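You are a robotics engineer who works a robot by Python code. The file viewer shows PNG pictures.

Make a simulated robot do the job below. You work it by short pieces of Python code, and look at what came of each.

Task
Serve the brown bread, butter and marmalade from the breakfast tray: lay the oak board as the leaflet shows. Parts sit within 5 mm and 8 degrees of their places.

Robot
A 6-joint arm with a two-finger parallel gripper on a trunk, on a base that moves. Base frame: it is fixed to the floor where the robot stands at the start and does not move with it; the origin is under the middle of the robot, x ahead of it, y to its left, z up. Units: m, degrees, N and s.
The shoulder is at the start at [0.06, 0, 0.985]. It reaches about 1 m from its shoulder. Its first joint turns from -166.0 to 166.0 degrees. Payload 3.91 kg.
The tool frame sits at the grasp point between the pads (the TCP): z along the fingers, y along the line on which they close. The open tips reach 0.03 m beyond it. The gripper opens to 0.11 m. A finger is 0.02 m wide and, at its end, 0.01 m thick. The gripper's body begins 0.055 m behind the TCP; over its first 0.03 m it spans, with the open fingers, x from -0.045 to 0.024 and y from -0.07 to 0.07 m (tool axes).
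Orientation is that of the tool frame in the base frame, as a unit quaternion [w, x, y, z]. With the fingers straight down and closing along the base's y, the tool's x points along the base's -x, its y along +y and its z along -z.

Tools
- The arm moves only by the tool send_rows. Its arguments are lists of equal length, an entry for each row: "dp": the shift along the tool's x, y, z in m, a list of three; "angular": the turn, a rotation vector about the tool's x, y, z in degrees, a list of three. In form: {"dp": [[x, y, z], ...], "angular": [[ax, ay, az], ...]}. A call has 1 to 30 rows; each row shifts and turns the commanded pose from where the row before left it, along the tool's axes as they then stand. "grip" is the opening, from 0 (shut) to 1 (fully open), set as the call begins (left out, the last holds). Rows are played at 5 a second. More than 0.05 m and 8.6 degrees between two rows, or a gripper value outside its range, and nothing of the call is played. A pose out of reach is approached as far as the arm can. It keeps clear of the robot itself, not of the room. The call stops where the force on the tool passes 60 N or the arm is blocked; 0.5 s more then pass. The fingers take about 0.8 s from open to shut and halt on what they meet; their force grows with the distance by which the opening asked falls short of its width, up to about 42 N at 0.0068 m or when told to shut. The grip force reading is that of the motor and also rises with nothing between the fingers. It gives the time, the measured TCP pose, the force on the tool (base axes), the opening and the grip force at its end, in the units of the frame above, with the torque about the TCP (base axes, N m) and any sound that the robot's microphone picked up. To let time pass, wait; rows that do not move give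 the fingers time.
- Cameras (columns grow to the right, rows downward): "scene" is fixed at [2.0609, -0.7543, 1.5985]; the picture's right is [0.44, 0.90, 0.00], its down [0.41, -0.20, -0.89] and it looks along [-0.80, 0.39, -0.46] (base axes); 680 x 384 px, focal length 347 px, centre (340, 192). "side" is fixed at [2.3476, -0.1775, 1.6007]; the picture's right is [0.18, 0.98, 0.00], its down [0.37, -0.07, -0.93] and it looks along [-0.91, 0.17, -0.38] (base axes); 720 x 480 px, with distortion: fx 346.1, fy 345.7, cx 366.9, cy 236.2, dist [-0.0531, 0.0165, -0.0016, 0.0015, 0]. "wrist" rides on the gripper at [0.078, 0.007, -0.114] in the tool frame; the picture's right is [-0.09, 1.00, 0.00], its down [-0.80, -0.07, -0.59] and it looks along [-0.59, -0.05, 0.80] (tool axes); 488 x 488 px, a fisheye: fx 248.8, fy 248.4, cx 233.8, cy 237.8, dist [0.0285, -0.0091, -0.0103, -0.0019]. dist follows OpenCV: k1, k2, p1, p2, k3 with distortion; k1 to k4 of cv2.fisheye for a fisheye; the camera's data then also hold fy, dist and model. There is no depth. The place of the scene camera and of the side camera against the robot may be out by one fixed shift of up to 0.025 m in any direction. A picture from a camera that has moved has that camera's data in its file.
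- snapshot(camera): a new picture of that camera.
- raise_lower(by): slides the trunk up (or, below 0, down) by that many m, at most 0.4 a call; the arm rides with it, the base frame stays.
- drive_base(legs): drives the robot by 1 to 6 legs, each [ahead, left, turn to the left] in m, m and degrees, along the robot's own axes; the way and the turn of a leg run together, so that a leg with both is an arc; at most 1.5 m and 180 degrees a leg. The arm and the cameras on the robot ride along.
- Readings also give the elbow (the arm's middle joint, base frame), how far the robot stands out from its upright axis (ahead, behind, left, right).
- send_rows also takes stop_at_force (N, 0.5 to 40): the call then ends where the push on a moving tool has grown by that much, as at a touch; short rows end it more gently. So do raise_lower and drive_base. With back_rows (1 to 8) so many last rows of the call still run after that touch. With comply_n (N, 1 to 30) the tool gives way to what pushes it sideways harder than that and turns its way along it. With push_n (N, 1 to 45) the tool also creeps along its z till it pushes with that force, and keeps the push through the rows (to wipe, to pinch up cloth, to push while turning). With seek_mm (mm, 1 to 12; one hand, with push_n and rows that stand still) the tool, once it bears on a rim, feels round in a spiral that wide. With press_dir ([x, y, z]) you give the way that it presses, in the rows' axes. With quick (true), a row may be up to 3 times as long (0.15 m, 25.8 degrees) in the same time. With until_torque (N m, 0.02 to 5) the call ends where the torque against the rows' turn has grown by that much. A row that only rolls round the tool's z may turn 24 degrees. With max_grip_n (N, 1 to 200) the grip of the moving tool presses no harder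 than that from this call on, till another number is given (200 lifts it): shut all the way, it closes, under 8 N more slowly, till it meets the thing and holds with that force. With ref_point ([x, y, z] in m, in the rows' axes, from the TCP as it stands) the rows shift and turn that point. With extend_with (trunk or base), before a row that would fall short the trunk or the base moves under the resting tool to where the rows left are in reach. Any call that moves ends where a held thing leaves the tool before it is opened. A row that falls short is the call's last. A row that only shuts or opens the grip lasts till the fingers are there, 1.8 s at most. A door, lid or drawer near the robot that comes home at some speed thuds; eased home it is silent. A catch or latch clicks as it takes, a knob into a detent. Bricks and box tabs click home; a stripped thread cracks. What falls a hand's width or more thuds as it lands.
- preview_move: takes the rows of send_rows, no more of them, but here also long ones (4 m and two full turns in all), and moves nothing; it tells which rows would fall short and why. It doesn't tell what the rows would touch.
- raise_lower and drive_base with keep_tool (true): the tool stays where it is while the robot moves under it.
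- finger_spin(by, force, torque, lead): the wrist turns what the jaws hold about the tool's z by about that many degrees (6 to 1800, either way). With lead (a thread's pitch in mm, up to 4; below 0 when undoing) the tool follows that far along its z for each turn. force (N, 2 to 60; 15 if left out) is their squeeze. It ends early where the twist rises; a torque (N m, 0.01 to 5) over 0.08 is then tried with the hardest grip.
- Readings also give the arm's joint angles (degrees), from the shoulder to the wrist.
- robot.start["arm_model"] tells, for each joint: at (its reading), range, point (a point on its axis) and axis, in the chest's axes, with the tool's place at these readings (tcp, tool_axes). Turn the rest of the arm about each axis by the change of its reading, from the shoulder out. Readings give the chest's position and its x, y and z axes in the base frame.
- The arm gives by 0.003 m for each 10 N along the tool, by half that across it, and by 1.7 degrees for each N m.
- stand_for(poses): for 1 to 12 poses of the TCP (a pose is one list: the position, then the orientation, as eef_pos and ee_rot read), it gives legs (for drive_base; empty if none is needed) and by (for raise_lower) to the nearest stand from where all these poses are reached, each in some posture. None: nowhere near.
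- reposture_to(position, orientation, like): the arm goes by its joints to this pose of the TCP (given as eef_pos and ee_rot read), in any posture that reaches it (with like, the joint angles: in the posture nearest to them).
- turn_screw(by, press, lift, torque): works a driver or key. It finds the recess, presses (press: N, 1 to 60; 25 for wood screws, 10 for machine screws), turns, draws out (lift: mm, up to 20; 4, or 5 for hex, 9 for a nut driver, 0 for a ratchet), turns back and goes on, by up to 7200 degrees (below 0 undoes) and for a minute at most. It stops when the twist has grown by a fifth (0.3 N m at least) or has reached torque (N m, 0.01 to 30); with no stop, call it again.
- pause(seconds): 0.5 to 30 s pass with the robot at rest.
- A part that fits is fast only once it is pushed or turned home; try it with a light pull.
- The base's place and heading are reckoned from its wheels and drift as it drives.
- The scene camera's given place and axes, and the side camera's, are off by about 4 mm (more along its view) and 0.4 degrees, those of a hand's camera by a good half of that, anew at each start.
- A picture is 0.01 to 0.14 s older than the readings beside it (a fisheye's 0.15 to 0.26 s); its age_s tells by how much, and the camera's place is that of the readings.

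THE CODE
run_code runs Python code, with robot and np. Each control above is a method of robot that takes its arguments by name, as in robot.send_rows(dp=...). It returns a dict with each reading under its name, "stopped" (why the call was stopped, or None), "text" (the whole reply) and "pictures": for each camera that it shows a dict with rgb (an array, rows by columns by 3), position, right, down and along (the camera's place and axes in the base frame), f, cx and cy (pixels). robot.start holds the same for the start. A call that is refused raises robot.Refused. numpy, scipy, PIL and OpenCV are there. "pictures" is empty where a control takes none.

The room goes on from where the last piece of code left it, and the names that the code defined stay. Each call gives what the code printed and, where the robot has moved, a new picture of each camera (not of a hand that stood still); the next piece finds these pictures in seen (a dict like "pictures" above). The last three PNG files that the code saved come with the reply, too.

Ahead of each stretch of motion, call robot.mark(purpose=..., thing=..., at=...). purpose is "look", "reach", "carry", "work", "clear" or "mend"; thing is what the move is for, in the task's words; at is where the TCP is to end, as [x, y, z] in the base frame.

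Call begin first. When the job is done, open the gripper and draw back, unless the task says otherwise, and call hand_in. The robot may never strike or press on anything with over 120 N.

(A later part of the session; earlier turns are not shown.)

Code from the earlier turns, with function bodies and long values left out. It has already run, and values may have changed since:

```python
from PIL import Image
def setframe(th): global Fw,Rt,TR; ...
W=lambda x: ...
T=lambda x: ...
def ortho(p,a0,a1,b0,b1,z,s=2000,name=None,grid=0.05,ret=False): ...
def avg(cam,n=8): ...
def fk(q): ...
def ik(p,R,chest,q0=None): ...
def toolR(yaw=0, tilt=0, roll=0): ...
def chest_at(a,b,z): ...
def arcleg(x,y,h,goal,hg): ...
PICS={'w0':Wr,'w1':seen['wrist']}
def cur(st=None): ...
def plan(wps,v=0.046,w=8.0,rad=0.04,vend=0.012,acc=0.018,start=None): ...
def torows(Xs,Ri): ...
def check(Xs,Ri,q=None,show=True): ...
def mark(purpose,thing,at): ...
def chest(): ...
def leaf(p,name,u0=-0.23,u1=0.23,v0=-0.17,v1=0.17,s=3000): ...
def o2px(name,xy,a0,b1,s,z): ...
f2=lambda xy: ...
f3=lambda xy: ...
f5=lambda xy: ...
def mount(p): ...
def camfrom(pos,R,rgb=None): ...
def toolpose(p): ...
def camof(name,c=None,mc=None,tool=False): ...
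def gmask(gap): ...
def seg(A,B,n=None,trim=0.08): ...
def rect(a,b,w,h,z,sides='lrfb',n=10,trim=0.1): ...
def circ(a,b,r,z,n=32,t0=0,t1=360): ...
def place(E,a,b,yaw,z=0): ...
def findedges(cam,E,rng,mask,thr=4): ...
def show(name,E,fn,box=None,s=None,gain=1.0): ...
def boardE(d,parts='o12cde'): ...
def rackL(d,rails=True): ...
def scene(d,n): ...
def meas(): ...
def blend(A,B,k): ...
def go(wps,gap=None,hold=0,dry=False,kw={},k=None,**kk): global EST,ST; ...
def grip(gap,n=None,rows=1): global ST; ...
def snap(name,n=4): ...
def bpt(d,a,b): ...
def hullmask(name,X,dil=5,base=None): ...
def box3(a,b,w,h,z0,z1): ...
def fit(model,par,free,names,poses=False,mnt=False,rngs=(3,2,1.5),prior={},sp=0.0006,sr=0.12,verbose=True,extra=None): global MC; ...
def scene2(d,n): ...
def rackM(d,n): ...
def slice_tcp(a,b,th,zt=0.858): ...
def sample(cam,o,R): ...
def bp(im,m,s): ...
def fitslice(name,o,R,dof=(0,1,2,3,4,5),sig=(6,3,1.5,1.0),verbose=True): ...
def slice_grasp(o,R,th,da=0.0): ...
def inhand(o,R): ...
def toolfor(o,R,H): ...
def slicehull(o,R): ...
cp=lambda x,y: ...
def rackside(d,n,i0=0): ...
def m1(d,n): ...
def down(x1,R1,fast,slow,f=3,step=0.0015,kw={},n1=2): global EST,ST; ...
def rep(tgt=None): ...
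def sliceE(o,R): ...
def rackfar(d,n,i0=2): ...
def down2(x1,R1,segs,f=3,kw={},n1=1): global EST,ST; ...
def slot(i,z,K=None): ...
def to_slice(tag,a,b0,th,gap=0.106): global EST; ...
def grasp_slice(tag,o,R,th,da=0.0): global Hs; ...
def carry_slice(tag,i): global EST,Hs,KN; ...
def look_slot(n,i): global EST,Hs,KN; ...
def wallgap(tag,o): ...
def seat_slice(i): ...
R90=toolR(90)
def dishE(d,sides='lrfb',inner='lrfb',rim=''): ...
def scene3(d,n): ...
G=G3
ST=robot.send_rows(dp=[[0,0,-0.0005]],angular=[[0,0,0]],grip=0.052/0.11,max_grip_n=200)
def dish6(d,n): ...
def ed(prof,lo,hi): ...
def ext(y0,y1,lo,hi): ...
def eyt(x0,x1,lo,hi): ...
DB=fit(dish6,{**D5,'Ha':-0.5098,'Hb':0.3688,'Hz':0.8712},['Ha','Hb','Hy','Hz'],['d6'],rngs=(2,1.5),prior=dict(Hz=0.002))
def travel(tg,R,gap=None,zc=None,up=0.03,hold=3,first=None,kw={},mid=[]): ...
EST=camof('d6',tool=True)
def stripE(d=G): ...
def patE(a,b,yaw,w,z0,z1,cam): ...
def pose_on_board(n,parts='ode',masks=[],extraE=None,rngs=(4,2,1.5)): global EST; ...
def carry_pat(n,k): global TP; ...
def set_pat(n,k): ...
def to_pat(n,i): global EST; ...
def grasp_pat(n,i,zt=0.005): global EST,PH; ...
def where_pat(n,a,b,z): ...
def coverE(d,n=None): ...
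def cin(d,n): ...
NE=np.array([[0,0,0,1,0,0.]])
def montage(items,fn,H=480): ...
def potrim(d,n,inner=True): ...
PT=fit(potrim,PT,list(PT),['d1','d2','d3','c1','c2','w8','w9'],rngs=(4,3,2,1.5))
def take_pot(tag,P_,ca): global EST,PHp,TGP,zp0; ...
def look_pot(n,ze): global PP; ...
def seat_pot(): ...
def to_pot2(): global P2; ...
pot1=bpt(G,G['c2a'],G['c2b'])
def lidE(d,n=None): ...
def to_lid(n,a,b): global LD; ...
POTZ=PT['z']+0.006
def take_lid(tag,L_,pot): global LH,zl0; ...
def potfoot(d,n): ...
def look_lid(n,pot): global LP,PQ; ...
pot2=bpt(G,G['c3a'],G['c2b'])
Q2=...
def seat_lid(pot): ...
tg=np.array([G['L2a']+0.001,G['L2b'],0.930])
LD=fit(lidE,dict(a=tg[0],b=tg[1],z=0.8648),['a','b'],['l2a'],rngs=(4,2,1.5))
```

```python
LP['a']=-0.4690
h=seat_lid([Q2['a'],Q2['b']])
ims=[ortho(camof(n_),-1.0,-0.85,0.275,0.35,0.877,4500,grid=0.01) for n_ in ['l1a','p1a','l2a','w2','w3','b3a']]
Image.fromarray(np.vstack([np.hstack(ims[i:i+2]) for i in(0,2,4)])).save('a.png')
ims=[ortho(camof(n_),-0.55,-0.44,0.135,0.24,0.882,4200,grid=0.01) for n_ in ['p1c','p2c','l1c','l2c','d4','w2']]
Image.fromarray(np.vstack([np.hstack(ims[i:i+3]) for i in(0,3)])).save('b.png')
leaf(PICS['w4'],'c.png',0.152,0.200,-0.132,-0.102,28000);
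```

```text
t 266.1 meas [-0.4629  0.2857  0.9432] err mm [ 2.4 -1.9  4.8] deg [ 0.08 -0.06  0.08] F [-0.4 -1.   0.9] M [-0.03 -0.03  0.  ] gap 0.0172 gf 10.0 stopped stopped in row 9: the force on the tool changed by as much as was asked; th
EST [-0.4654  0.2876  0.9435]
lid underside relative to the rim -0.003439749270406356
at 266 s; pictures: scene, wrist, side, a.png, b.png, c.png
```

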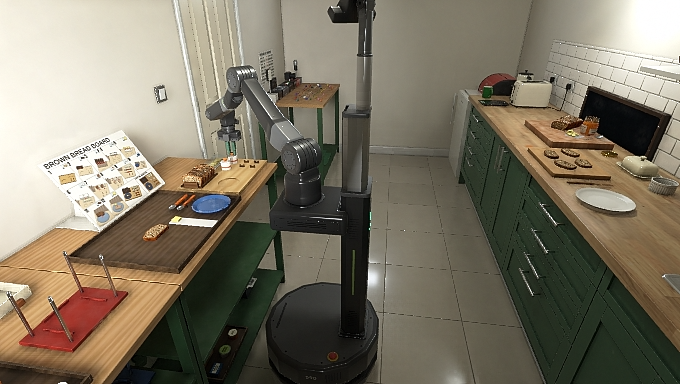

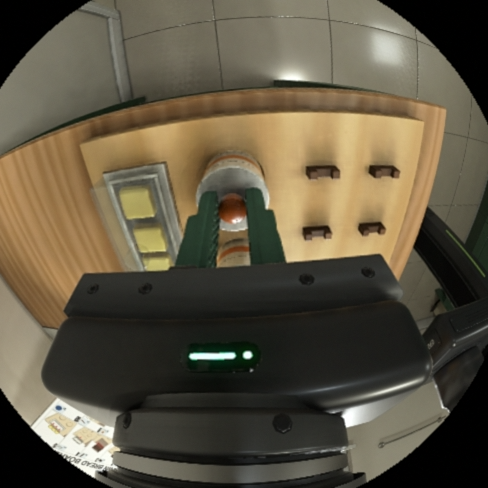

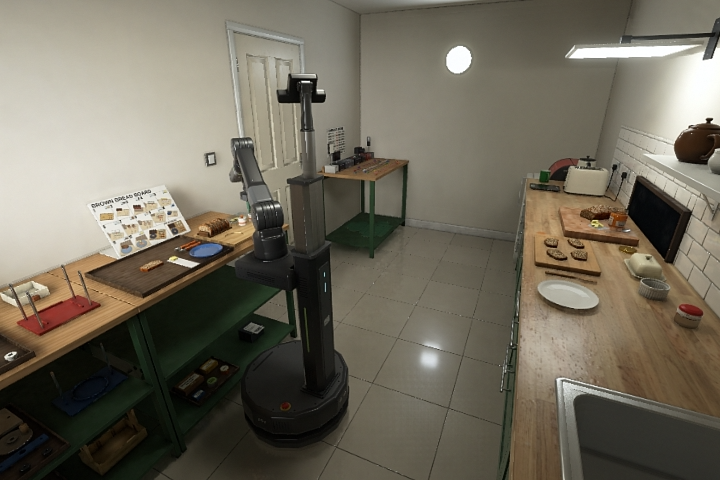

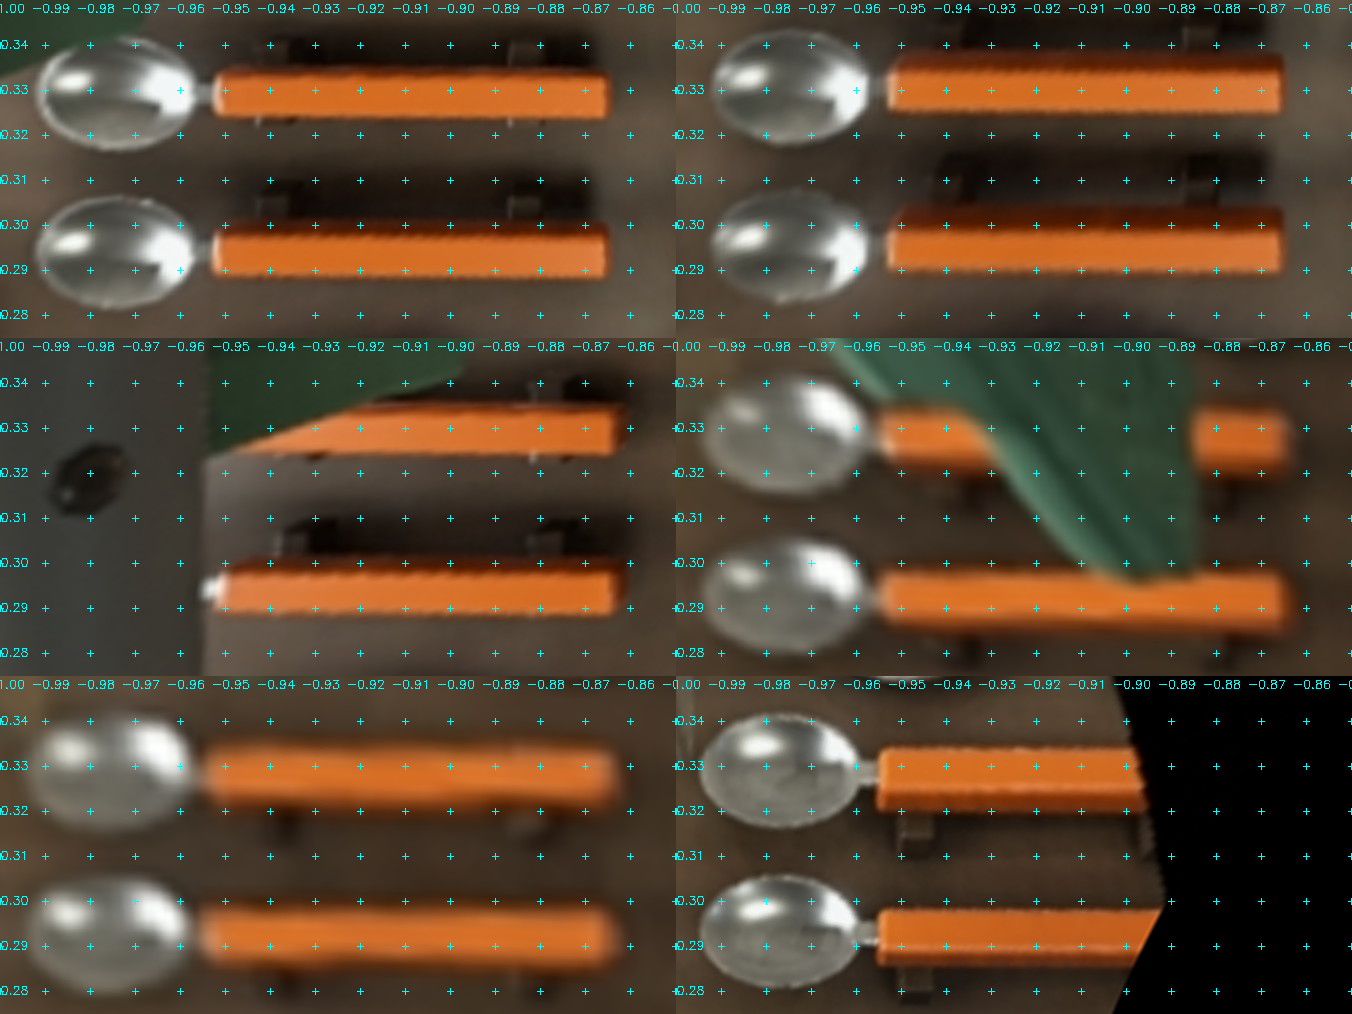

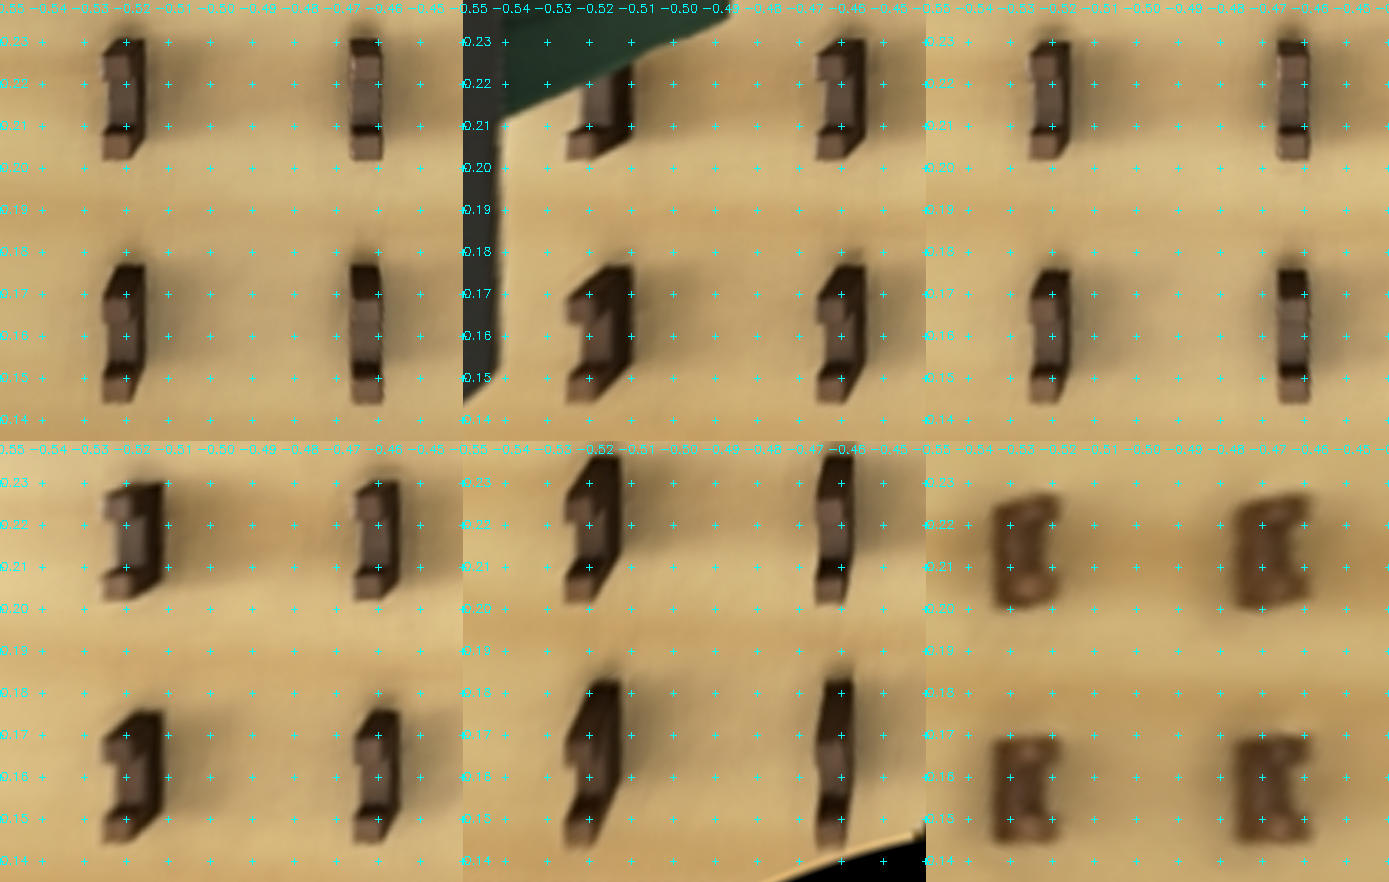

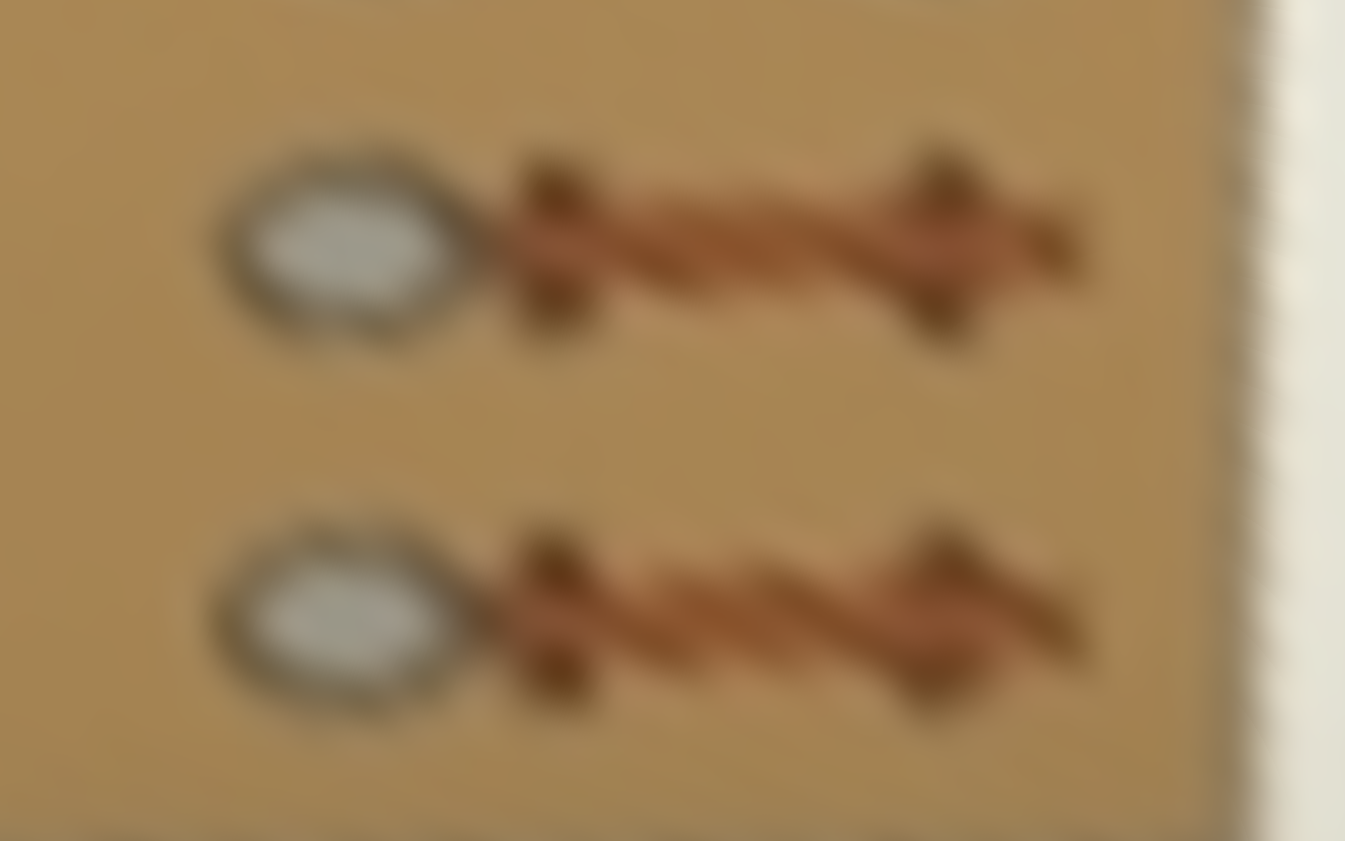

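```python
def spoonE(d,n):
    c=T(camof(n)['position']); E=[]
    for s,out in(('f',c[1]<d['b']-d['w']/2),('b',c[1]>d['b']+d['w']/2)):
        E.append(rect(0,0,d['L'],d['w'],d['z']-(d['t'] if out else 0.0005),s,n=16,trim=.06))
    E.append(rect(0,0,d['L'],d['w'],d['z']-(d['t'] if c[0]>d['a']+d['L']/2 else 0.0005),'r',n=3,trim=.35))
    E.append(rect(0,0,d['L'],d['w'],d['z']-0.0005,'l',n=2,trim=.12))
    return place(np.vstack(E),d['a'],d['b'],d['y'])
SP=dict(a=-0.9095,b=0.3288,y=-0.004,L=0.088,w=0.0103,z=0.8765,t=0.009)
SP=fit(spoonE,SP,['a','b','y','L','w','z','t'],['l1a','p1a','l2a','b3a','p2a'],rngs=(2,1.5))
mark('clear','marmalade pot lid',EST[0]+[0,0,0.04]); grip(0.025,n=200)
tg=np.array([SP['a']-0.005,SP['b'],0.925]); mark('reach','spoon',[tg[0],tg[1],0.897])
travel(tg,R90,zc=1.0,up=0.03)
snap('n1a')
S1=fit(spoonE,SP,['a','b','y'],['n1a'],rngs=(3,2,1.5))
show('n1a',spoonE(S1,'n1a'),'a.png',box=(130,60,380,280),gain=1.4)
```

```text
a=-0.9095(0.2) b=0.3292(0.1) y=-0.0058(3.5) L=0.0872(0.4) w=0.0099(0.4) z=0.8770(0.4) t=0.0069(0.7)
[('l1a', 34, 0.51), ('p1a', 37, 0.76), ('l2a', 21, 0.18), ('b3a', 18, 0.13), ('p2a', 35, 0.18)]
t 267.3 meas [-0.4631  0.2869  0.944 ] err mm [ 2.3 -0.7  0.5] deg [ 0.08 -0.03  0.04] F [-0.3  0.3 -0.7] M [-0.01  0.02 -0.02] gap 0.0252 gf 0.0 stopped 
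   > mean force: [0.37, -0.08, 0.17]
t 271.4 meas [-0.913   0.3297  0.9247] err mm [ 1.5  0.5 -0.3] deg [-0.18 -0.06 -0.03] F [-0.1  1.   0. ] M [ 0.04  0.01 -0.01] gap 0.0252 gf 0.0 stopped 
   > mean force: [0.06, 0.05, -0.23]
a=-0.9104(0.3) b=0.3283(0.1) y=-0.0035(4.2)
[('n1a', 37, 0.21)]
at 271 s; pictures: scene, wrist, side, a.png
```

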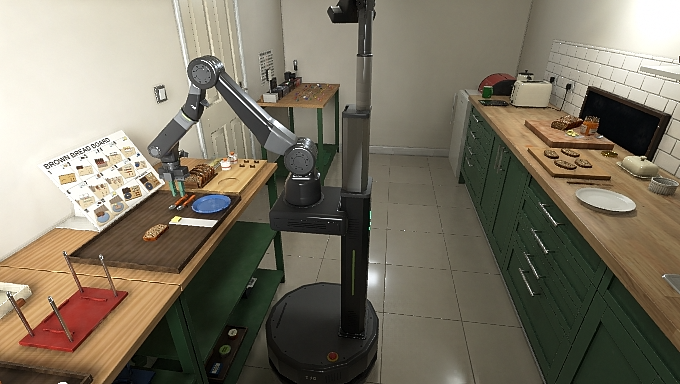

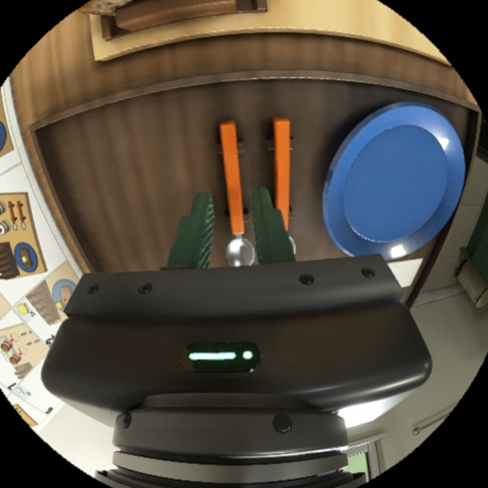

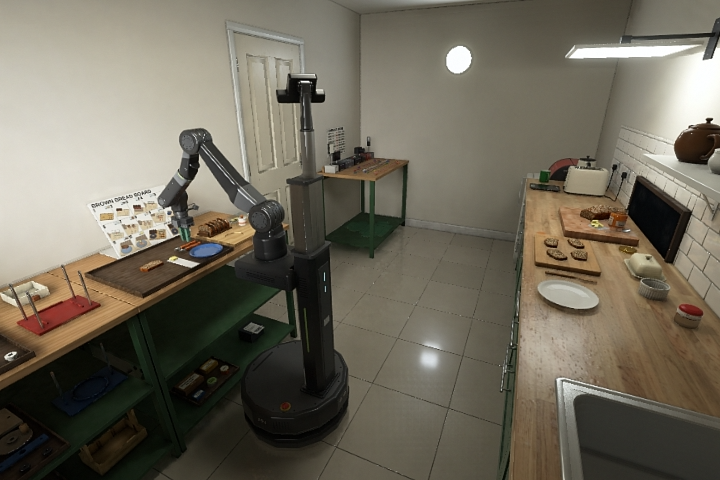

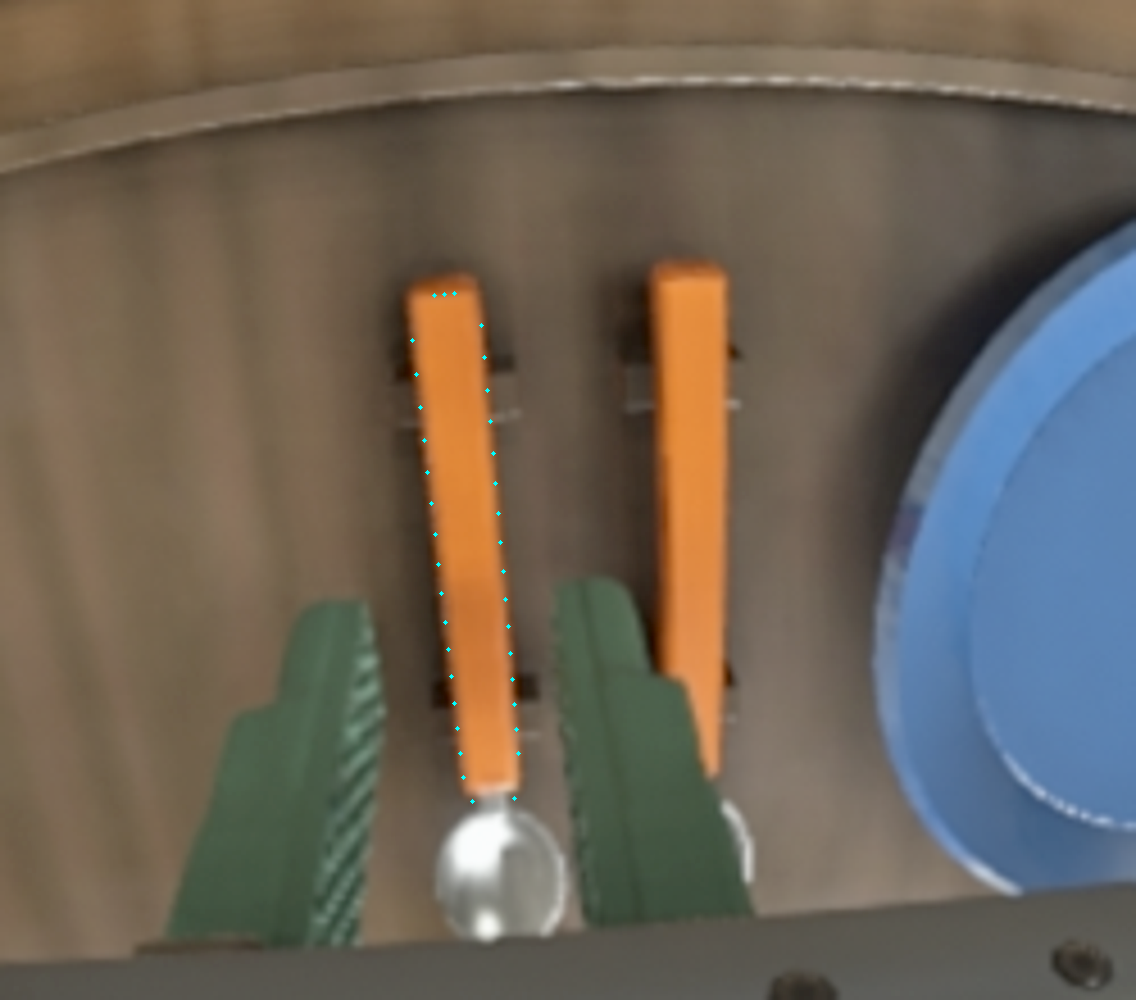

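```python
def spoonE(d,n,ends=True):
    c=T(camof(n)['position']); E=[]
    for s,out in(('f',c[1]<d['b']-d['w']/2-.02),('b',c[1]>d['b']+d['w']/2+.02)):
        E.append(rect(0,0,d['L'],d['w'],d['z']-(d['t'] if out else 0.0005),s,n=16,trim=.06))
    E.append(rect(0,0,d['L'],d['w'],d['z']-0.0005,'r',n=5,trim=.3))
    E.append(rect(0,0,d['L'],d['w'],d['z']-0.0005,'l',n=2,trim=.12))
    return place(np.vstack(E),d['a'],d['b'],d['y'])
SP.update(w=0.0102,t=0.009)
S1=fit(spoonE,{**SP,'a':-0.9085},['a','b','y'],['n1a'],rngs=(1.5,1.5))
RS=dict(a0=-0.5222,a1=-0.4625,b0=0.2146,b1=0.1570,z=0.882)
def restE(d,n,rows=(0,1)):
    c=T(camof(n)['position']); E=[]
    for i in(0,1):
        for j in rows:
            a,b=d['a%d'%i],d['b%d'%j]
            for s,out in(('f',c[1]<b-.0125),('b',c[1]>b+.0125)): E.append(rect(a,b,0.007,0.0252,G['Bz'] if out else d['z'],s,n=2,trim=.35))
            for sg in(-1,1):
                E.append(rect(a,b+sg*0.0095,0.007,0.006,d['z'],'l',n=2,trim=.3)); E.append(rect(a,b+sg*0.0095,0.007,0.006,G['Bz'] if c[0]>a+.004 else d['z'],'r',n=2,trim=.3))
    return np.vstack(E)
RS=fit(restE,RS,list(RS),['p1c','p2c','l1c','l2c'],rngs=(2,1.5))
def take_spoon(tag,S_,j):
    global SH,zs0,TS
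    Rg=toolR(90+np.degrees(S_['y'])); tg=np.array([S_['a']-0.005,S_['b'],0.897])
    go([(tg+[0,0,0.018],Rg,0.005),(tg,Rg)],kw=dict(stop_at_force=3),k=0.3)
    if ST['stopped']: return False
    grip(0,n=14); zs0=meas()[0][2]
    if not 0.007<ST['finger_gap']<0.013: return False
    SH=np.array([S_['a'],S_['b'],S_['z']])-EST[0]; SH[1]=0
    TS=np.array([RS['a0']+0.0344,RS['b%d'%j]])
    tg=np.r_[TS-SH[:2],RS['z']+0.010+0.006-SH[2]]
    mark('carry','spoon',tg-[0,0,0.01]); x=EST[0]
    zc=0.985 if j==0 else 0.96
    go([([x[0],x[1],x[2]+0.03],EST[1],0.015),([x[0]+0.03,x[1]-0.045,zc],None,0.04),([tg[0]-0.10,tg[1]-0.005,zc],R90,0.04),([tg[0],tg[1],zc-0.01],R90,0.035),(tg,R90)],hold=3)
    look_spoon(tag+'c',j); return True
def look_spoon(n,j):
    global SQ
    snap(n); c=EST[0]+SH
    ms=[box3(c[0]-.02,c[1],.13,.014,c[2]-.01,c[2]),box3(DB['Ha'],DB['Hb'],.13,.06,.87,.90)]+[box3(p_[0],p_[1],.052,.052,.865,.925) for p_ in(pot1,pot2)]
    pose_on_board(n,parts='o',masks=ms,extraE=restE(RS,n,(0,1) if j==0 else (1,)))
    c=EST[0]+SH
    SQ=fit(spoonE,{**SP,'a':c[0],'b':c[1],'z':c[2],'y':0.},['a','b','y'],[n],rngs=(2.5,1.5)); print('predicted',c,'target',TS)
    show(n,np.vstack([spoonE(SQ,n),restE(RS,n),boardE(G,'o')]),'a.png',box=(110,40,390,280))
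take_spoon('n1',S1,0)
```

```text
a=-0.9092(0.2) b=0.3283(0.1) y=-0.0041(4.6)
[('n1a', 39, 0.27)]
a0=-0.5222(0.1) a1=-0.4623(0.1) b0=0.2145(0.1) b1=0.1566(0.2) z=0.8819(0.2)
[('p1c', 48, 0.13), ('p2c', 42, 0.11), ('l1c', 48, 0.16), ('l2c', 48, 0.17)]
t 273.0 meas [-0.9135  0.3284  0.8974] err mm [0.7 0.1 0.4] deg [-0.1  -0.08  0.26] F [-1.1 -0.3 -0.7] M [-0.02 -0.01  0.  ] gap 0.0252 gf 0.1 stopped 
t 274.8 meas [-0.9133  0.3282  0.8972] err mm [ 0.7 -0.2  0. ] deg [-0.03 -0.06 -0.38] F [ 0.1 -0.7  2.2] M [0.03 0.02 0.01] gap 0.0092 gf 20.9 stopped 
   > mean force: [0.38, -0.01, 0.37]
t 279.3 meas [-0.4926  0.2128  0.9193] err mm [-0.  -1.7  1.2] deg [-0.13  0.14  0.02] F [-0.1 -0.4 -0.3] M [ 0.02 -0.01  0.  ] gap 0.0092 gf 20.4 stopped 
   > mean force: [0.01, 0.12, -0.13]

[('n1c', 64, 0.11)]
   n1c [-0.9  0.2 -0.1] [ 0.01 -0.   -0.05]
a=-0.4900(0.2) b=0.2136(0.5) y=-0.0057(15.3)
[('n1c', 15, 0.13)]
predicted [-0.4887  0.2137  0.8986] target [-0.4878  0.2145]
at 279 s; pictures: scene, wrist, side, a.png
```

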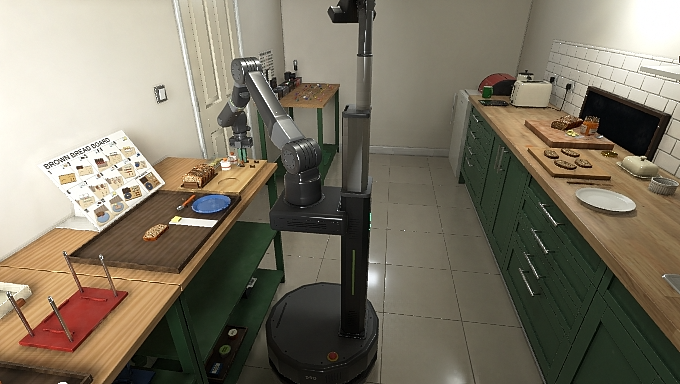

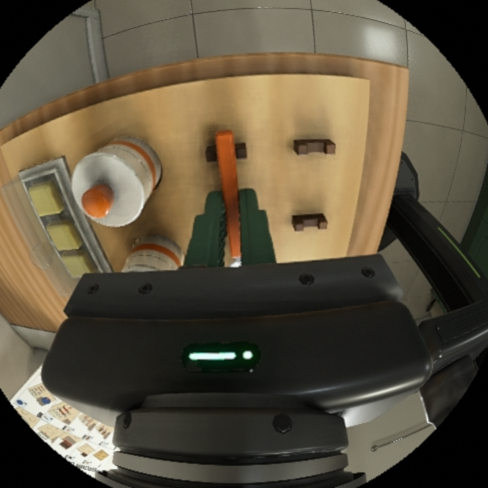

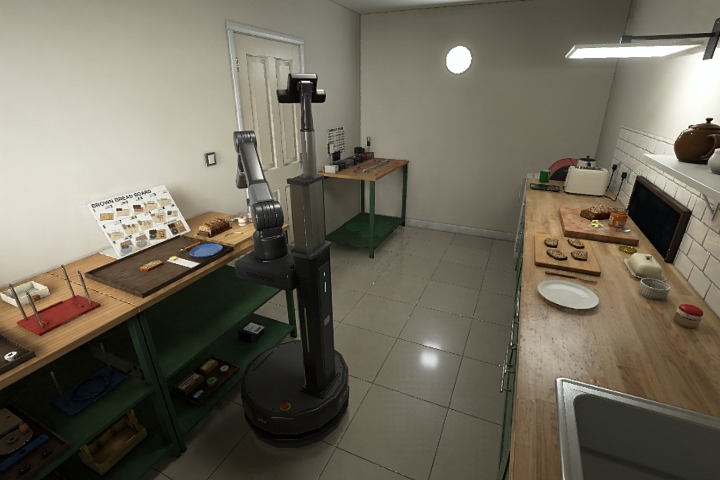

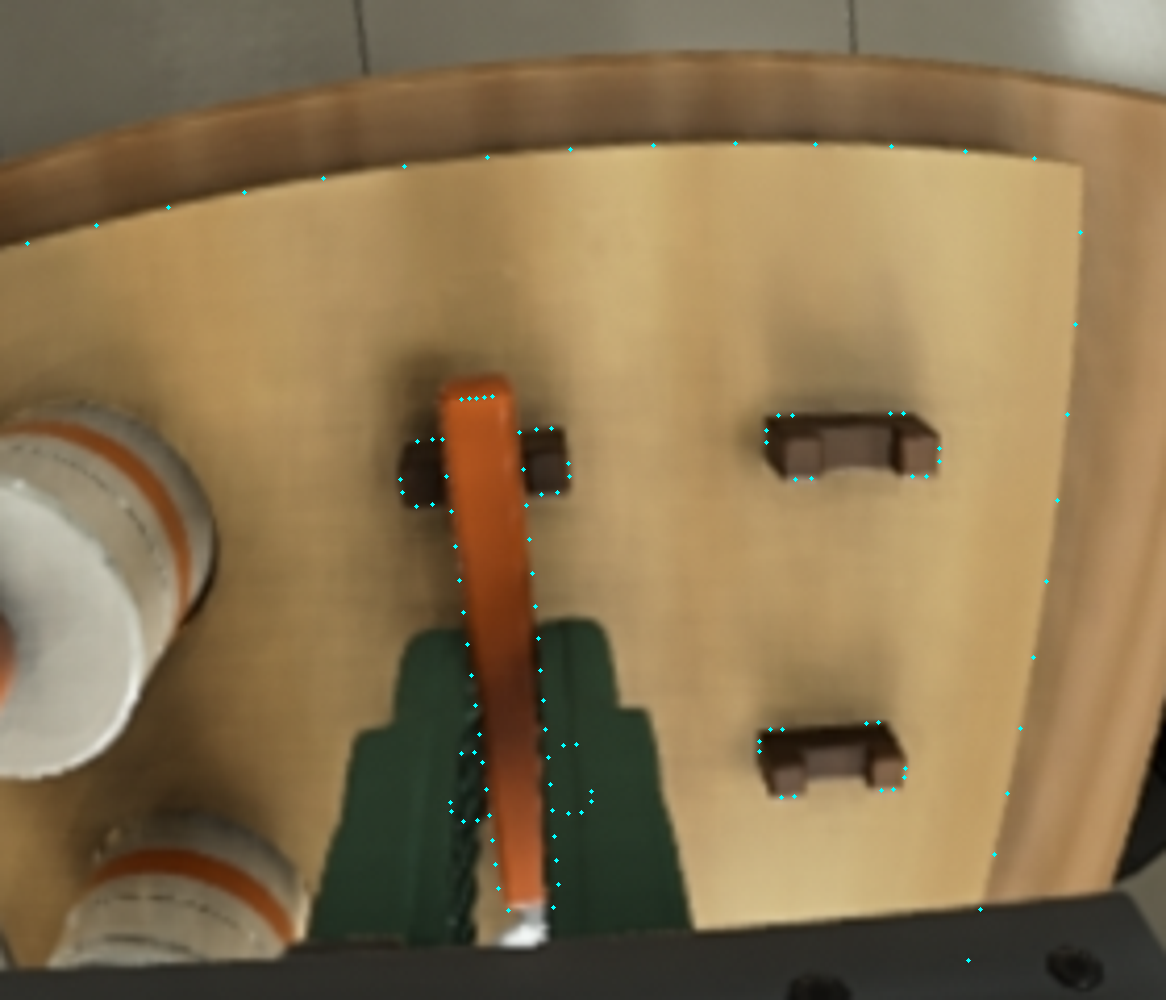

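```python
def seat_spoon():
    c=EST[0]+SH
    x1=EST[0]+[TS[0]-(SQ['a']+c[0])/2+0.0004,TS[1]-(SQ['b']+c[1])/2+0.0003,-0.004]
    down2(x1,R90,[(0.014,0.002)],f=2.5,n1=2)
    zt=EST[0][2]+SH[2]; print('handle top',zt,'rest top',RS['z']); return zt
zt=seat_spoon()
snap('n1d'); show('n1d',NE,'a.png',box=(160,90,350,280),gain=1.3)
```

```text
t 281.3 meas [-0.4899  0.2148  0.908 ] err mm [ 1.6 -0.1  7.3] deg [-0.11  0.14 -0.  ] F [-0.1  0.3  0.3] M [ 0.04  0.   -0.01] gap 0.0092 gf 20.9 stopped stopped in row 8: the force on the tool changed by as much as was asked; th
EST [-0.4915  0.2148  0.9074]
handle top 0.8872534276733558 rest top 0.881881130859162
at 281 s; pictures: scene, wrist, side, a.png
```

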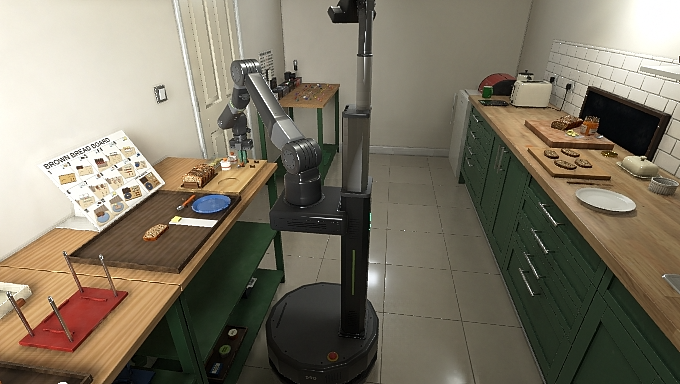

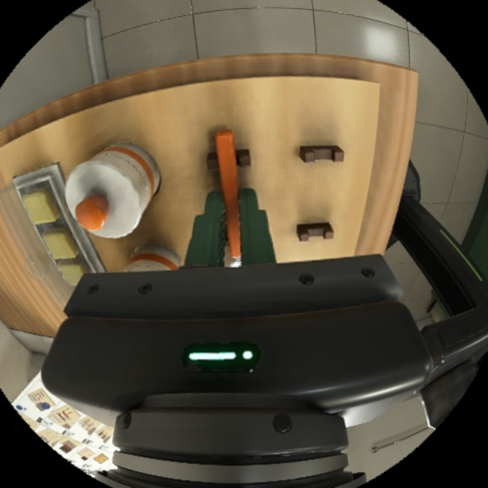

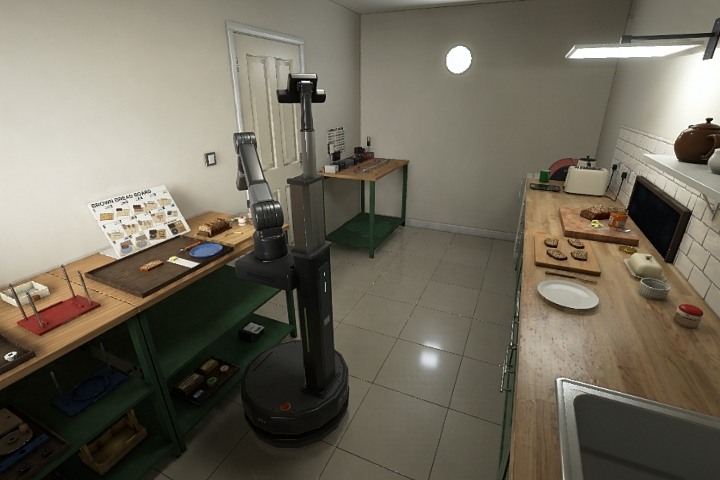

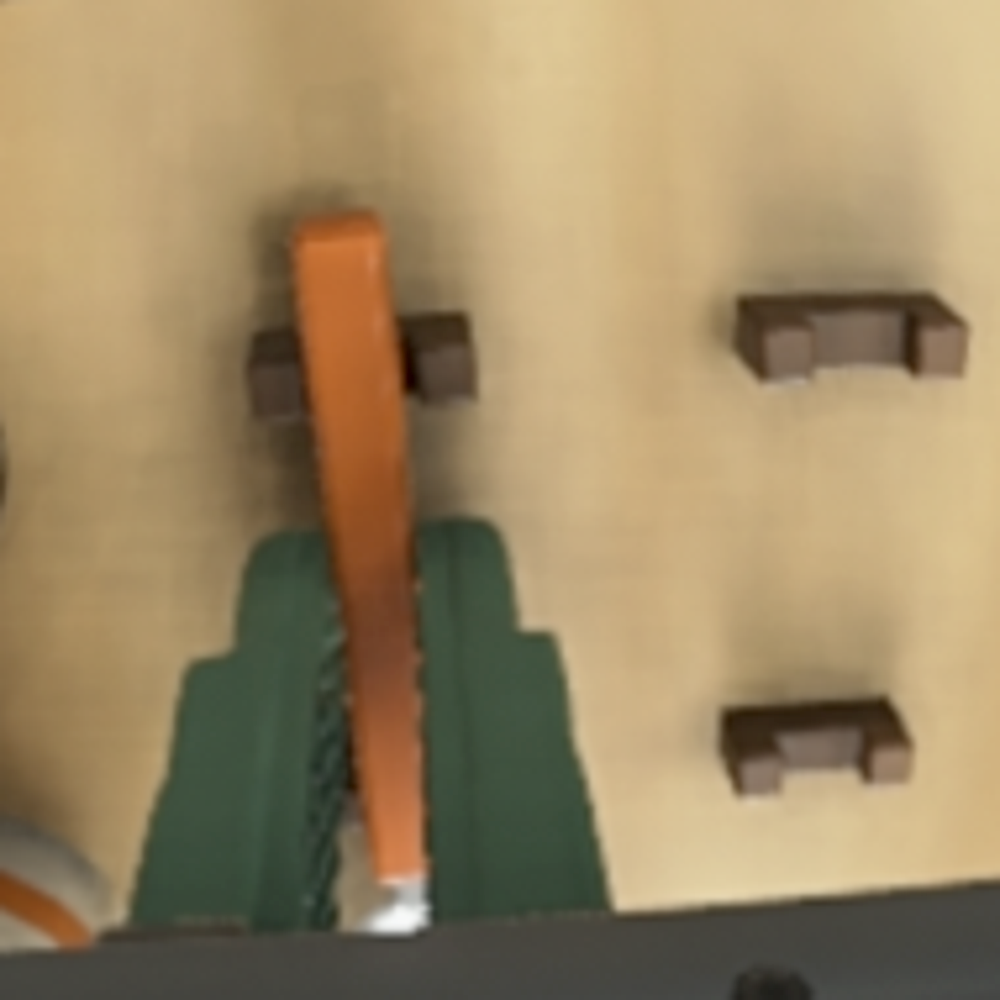

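```python
mark('clear','spoon',EST[0]+[0,0,0.04]); grip(0.025,n=200)
tg=np.array([SP['a']-0.005,0.2930,0.925]); mark('reach','spoon',[tg[0],tg[1],0.897])
x=EST[0]
go([(x+[0,0,0.03],EST[1],0.012),([x[0]-0.03,x[1]-0.003,0.98],None,0.03),([x[0]-0.13,x[1],0.98],None,0.05),([tg[0]+0.04,tg[1]-0.015,0.98],R90,0.04),(tg,R90)],hold=3)
snap('n2a')
S2=fit(spoonE,{**SP,'a':-0.9090,'b':0.2928},['a','b','y'],['n2a'],rngs=(2.5,1.5))
show('n2a',spoonE(S2,'n2a'),'b.png',box=(130,60,380,280),gain=1.4)
take_spoon('n2',S2,1)
```

```text
t 281.8 meas [-0.4915  0.2142  0.908 ] err mm [ 0.  -0.7  0.6] deg [-0.12  0.19  0.03] F [-0.5 -0.3  0.1] M [-0.03  0.01  0.  ] gap 0.0253 gf 0.0 stopped 
   > mean force: [-0.07, -0.23, 0.49]
t 285.9 meas [-0.9139  0.2928  0.9246] err mm [ 0.6 -0.2 -0.4] deg [ 0.17 -0.05 -0.03] F [ 0.2 -0.1 -0.5] M [0.03 0.01 0.02] gap 0.0253 gf 0.1 stopped 
   > mean force: [-0.27, -0.07, -0.21]
a=-0.9094(0.2) b=0.2916(0.1) y=-0.0031(4.4)
[('n2a', 39, 0.28)]
t 287.4 meas [-0.9142  0.2924  0.8958] err mm [ 0.2  0.7 -1.2] deg [ 0.05 -0.02  0.1 ] F [-0.8 -0.3 -0.3] M [ 0.   -0.02 -0.01] gap 0.0253 gf 0.1 stopped 
t 289.2 meas [-0.9143  0.2916  0.897 ] err mm [-0.  -0.3  0.3] deg [-0.22 -0.14 -0.33] F [-0.1  0.7  0.2] M [ 0.02 -0.01  0.  ] gap 0.0093 gf 20.6 stopped 
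   > mean force: [0.1, -0.1, -0.07]
t 293.3 meas [-0.4938  0.1549  0.9185] err mm [-1.1 -1.7  0.9] deg [-0.15 -0.13 -0.52] F [0.9 0.7 0.3] M [-0.01 -0.03  0.04] gap 0.0093 gf 20.7 stopped 
   > mean force: [-0.32, 0.02, -0.2]

[('n2c', 34, 0.1)]
   n2c [-0.5  0.2 -0.3] [ 0.  -0.  -0.1]
a=-0.4901(0.2) b=0.1556(0.5) y=-0.0054(15.8)
[('n2c', 15, 0.25)]
predicted [-0.4889  0.1558  0.8981] target [-0.4878  0.1566]
at 293 s; pictures: scene, wrist, side, b.png, a.png
```

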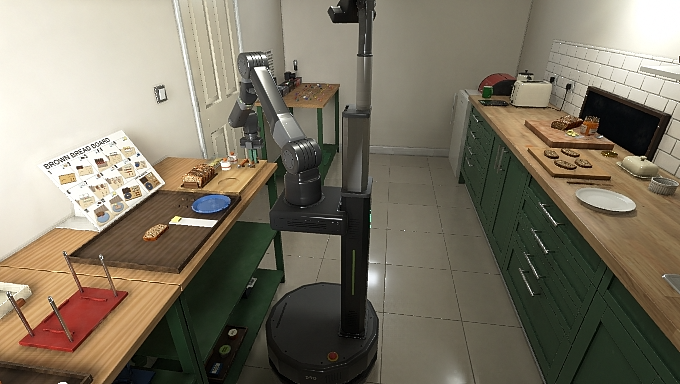

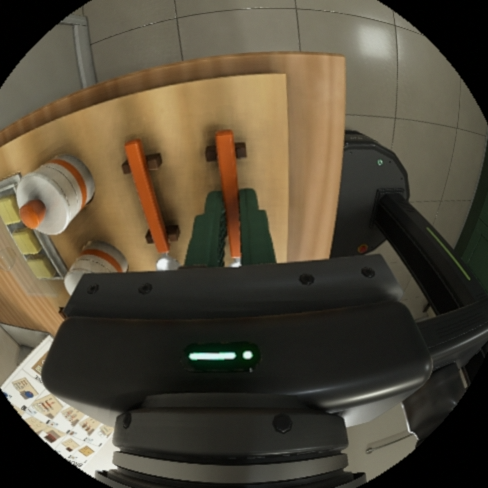

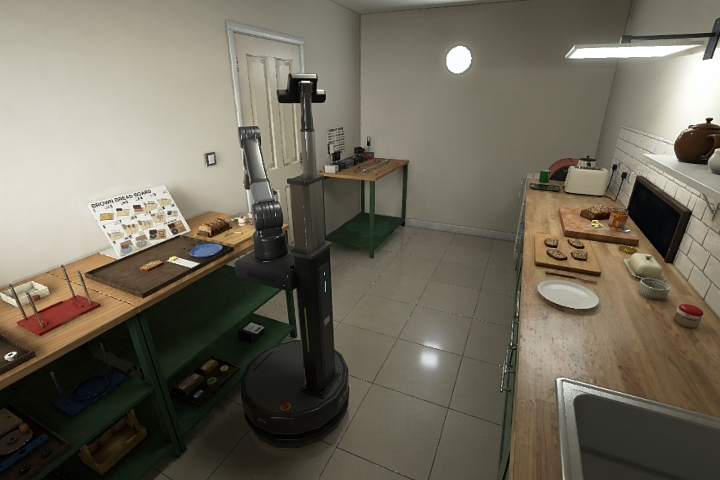

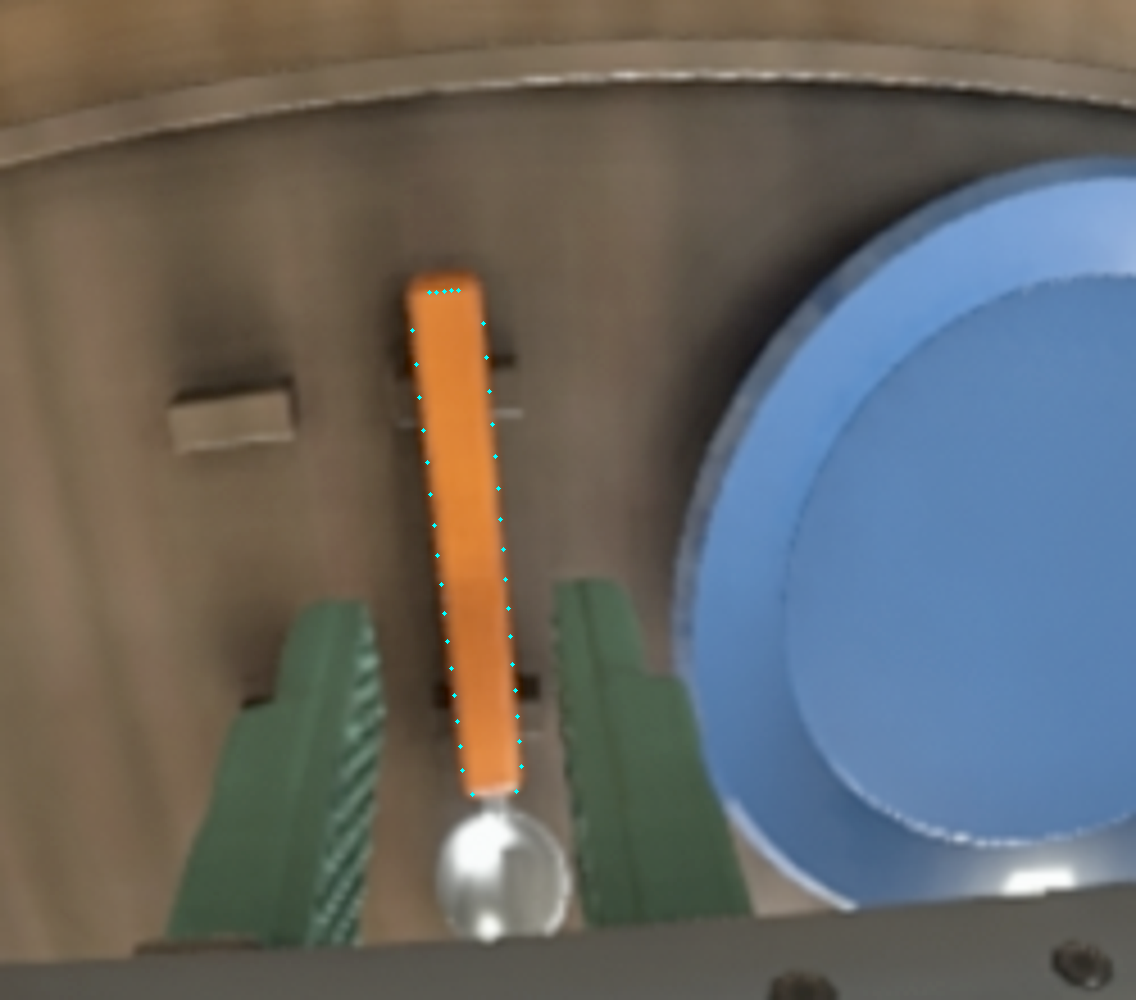

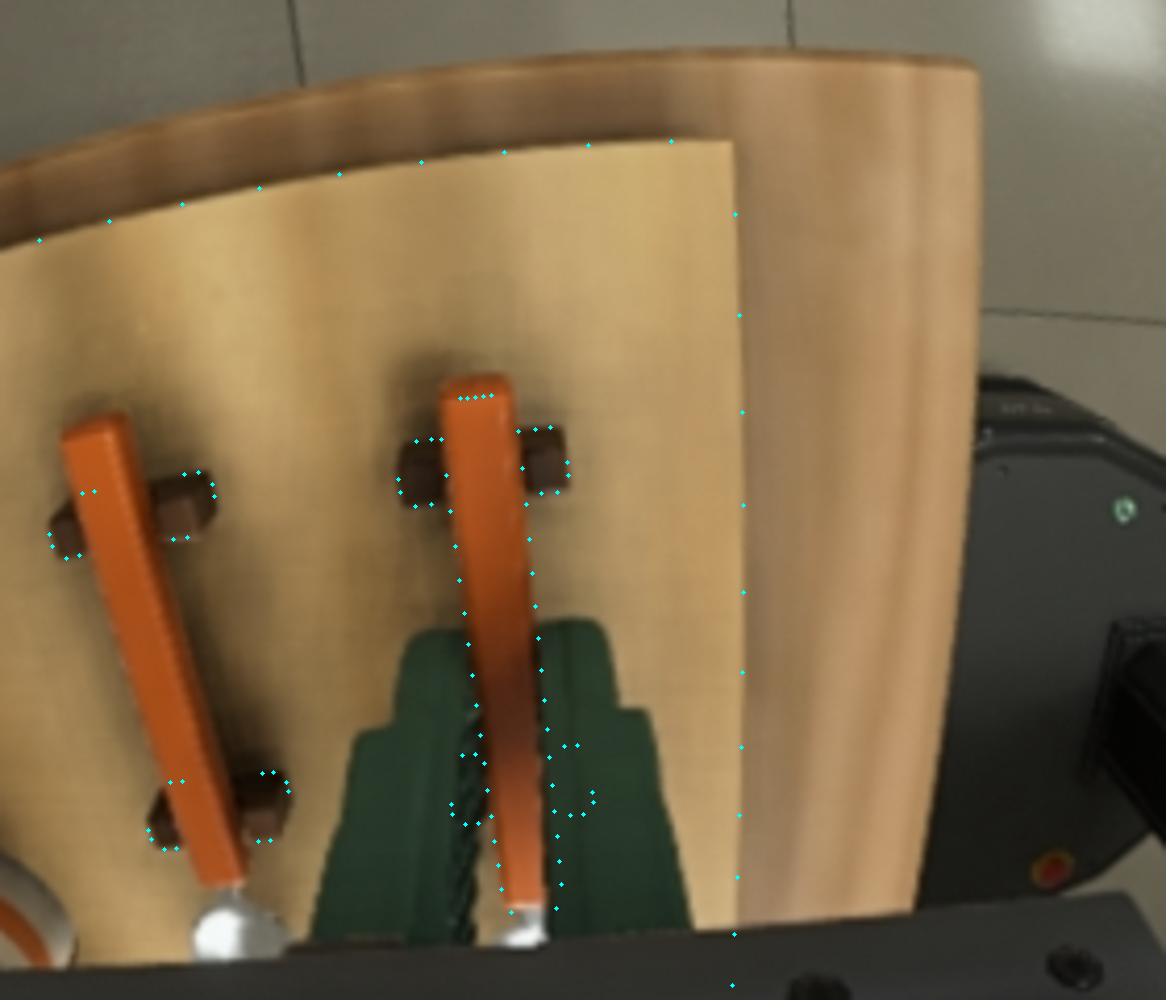

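```python
import inspect
zt=seat_spoon()
print(zt)
```

```text
t 295.4 meas [-0.4908  0.157   0.9076] err mm [0.9 0.  7.8] deg [-0.24 -0.08  0.03] F [0.5 0.5 0. ] M [-0.   -0.01  0.01] gap 0.0093 gf 21.1 stopped stopped in row 8: the force on the tool changed by as much as was asked; th
EST [-0.4917  0.157   0.9069]
handle top 0.887220650916992 rest top 0.881881130859162
0.887220650916992
at 295 s; pictures: scene, wrist, side
```

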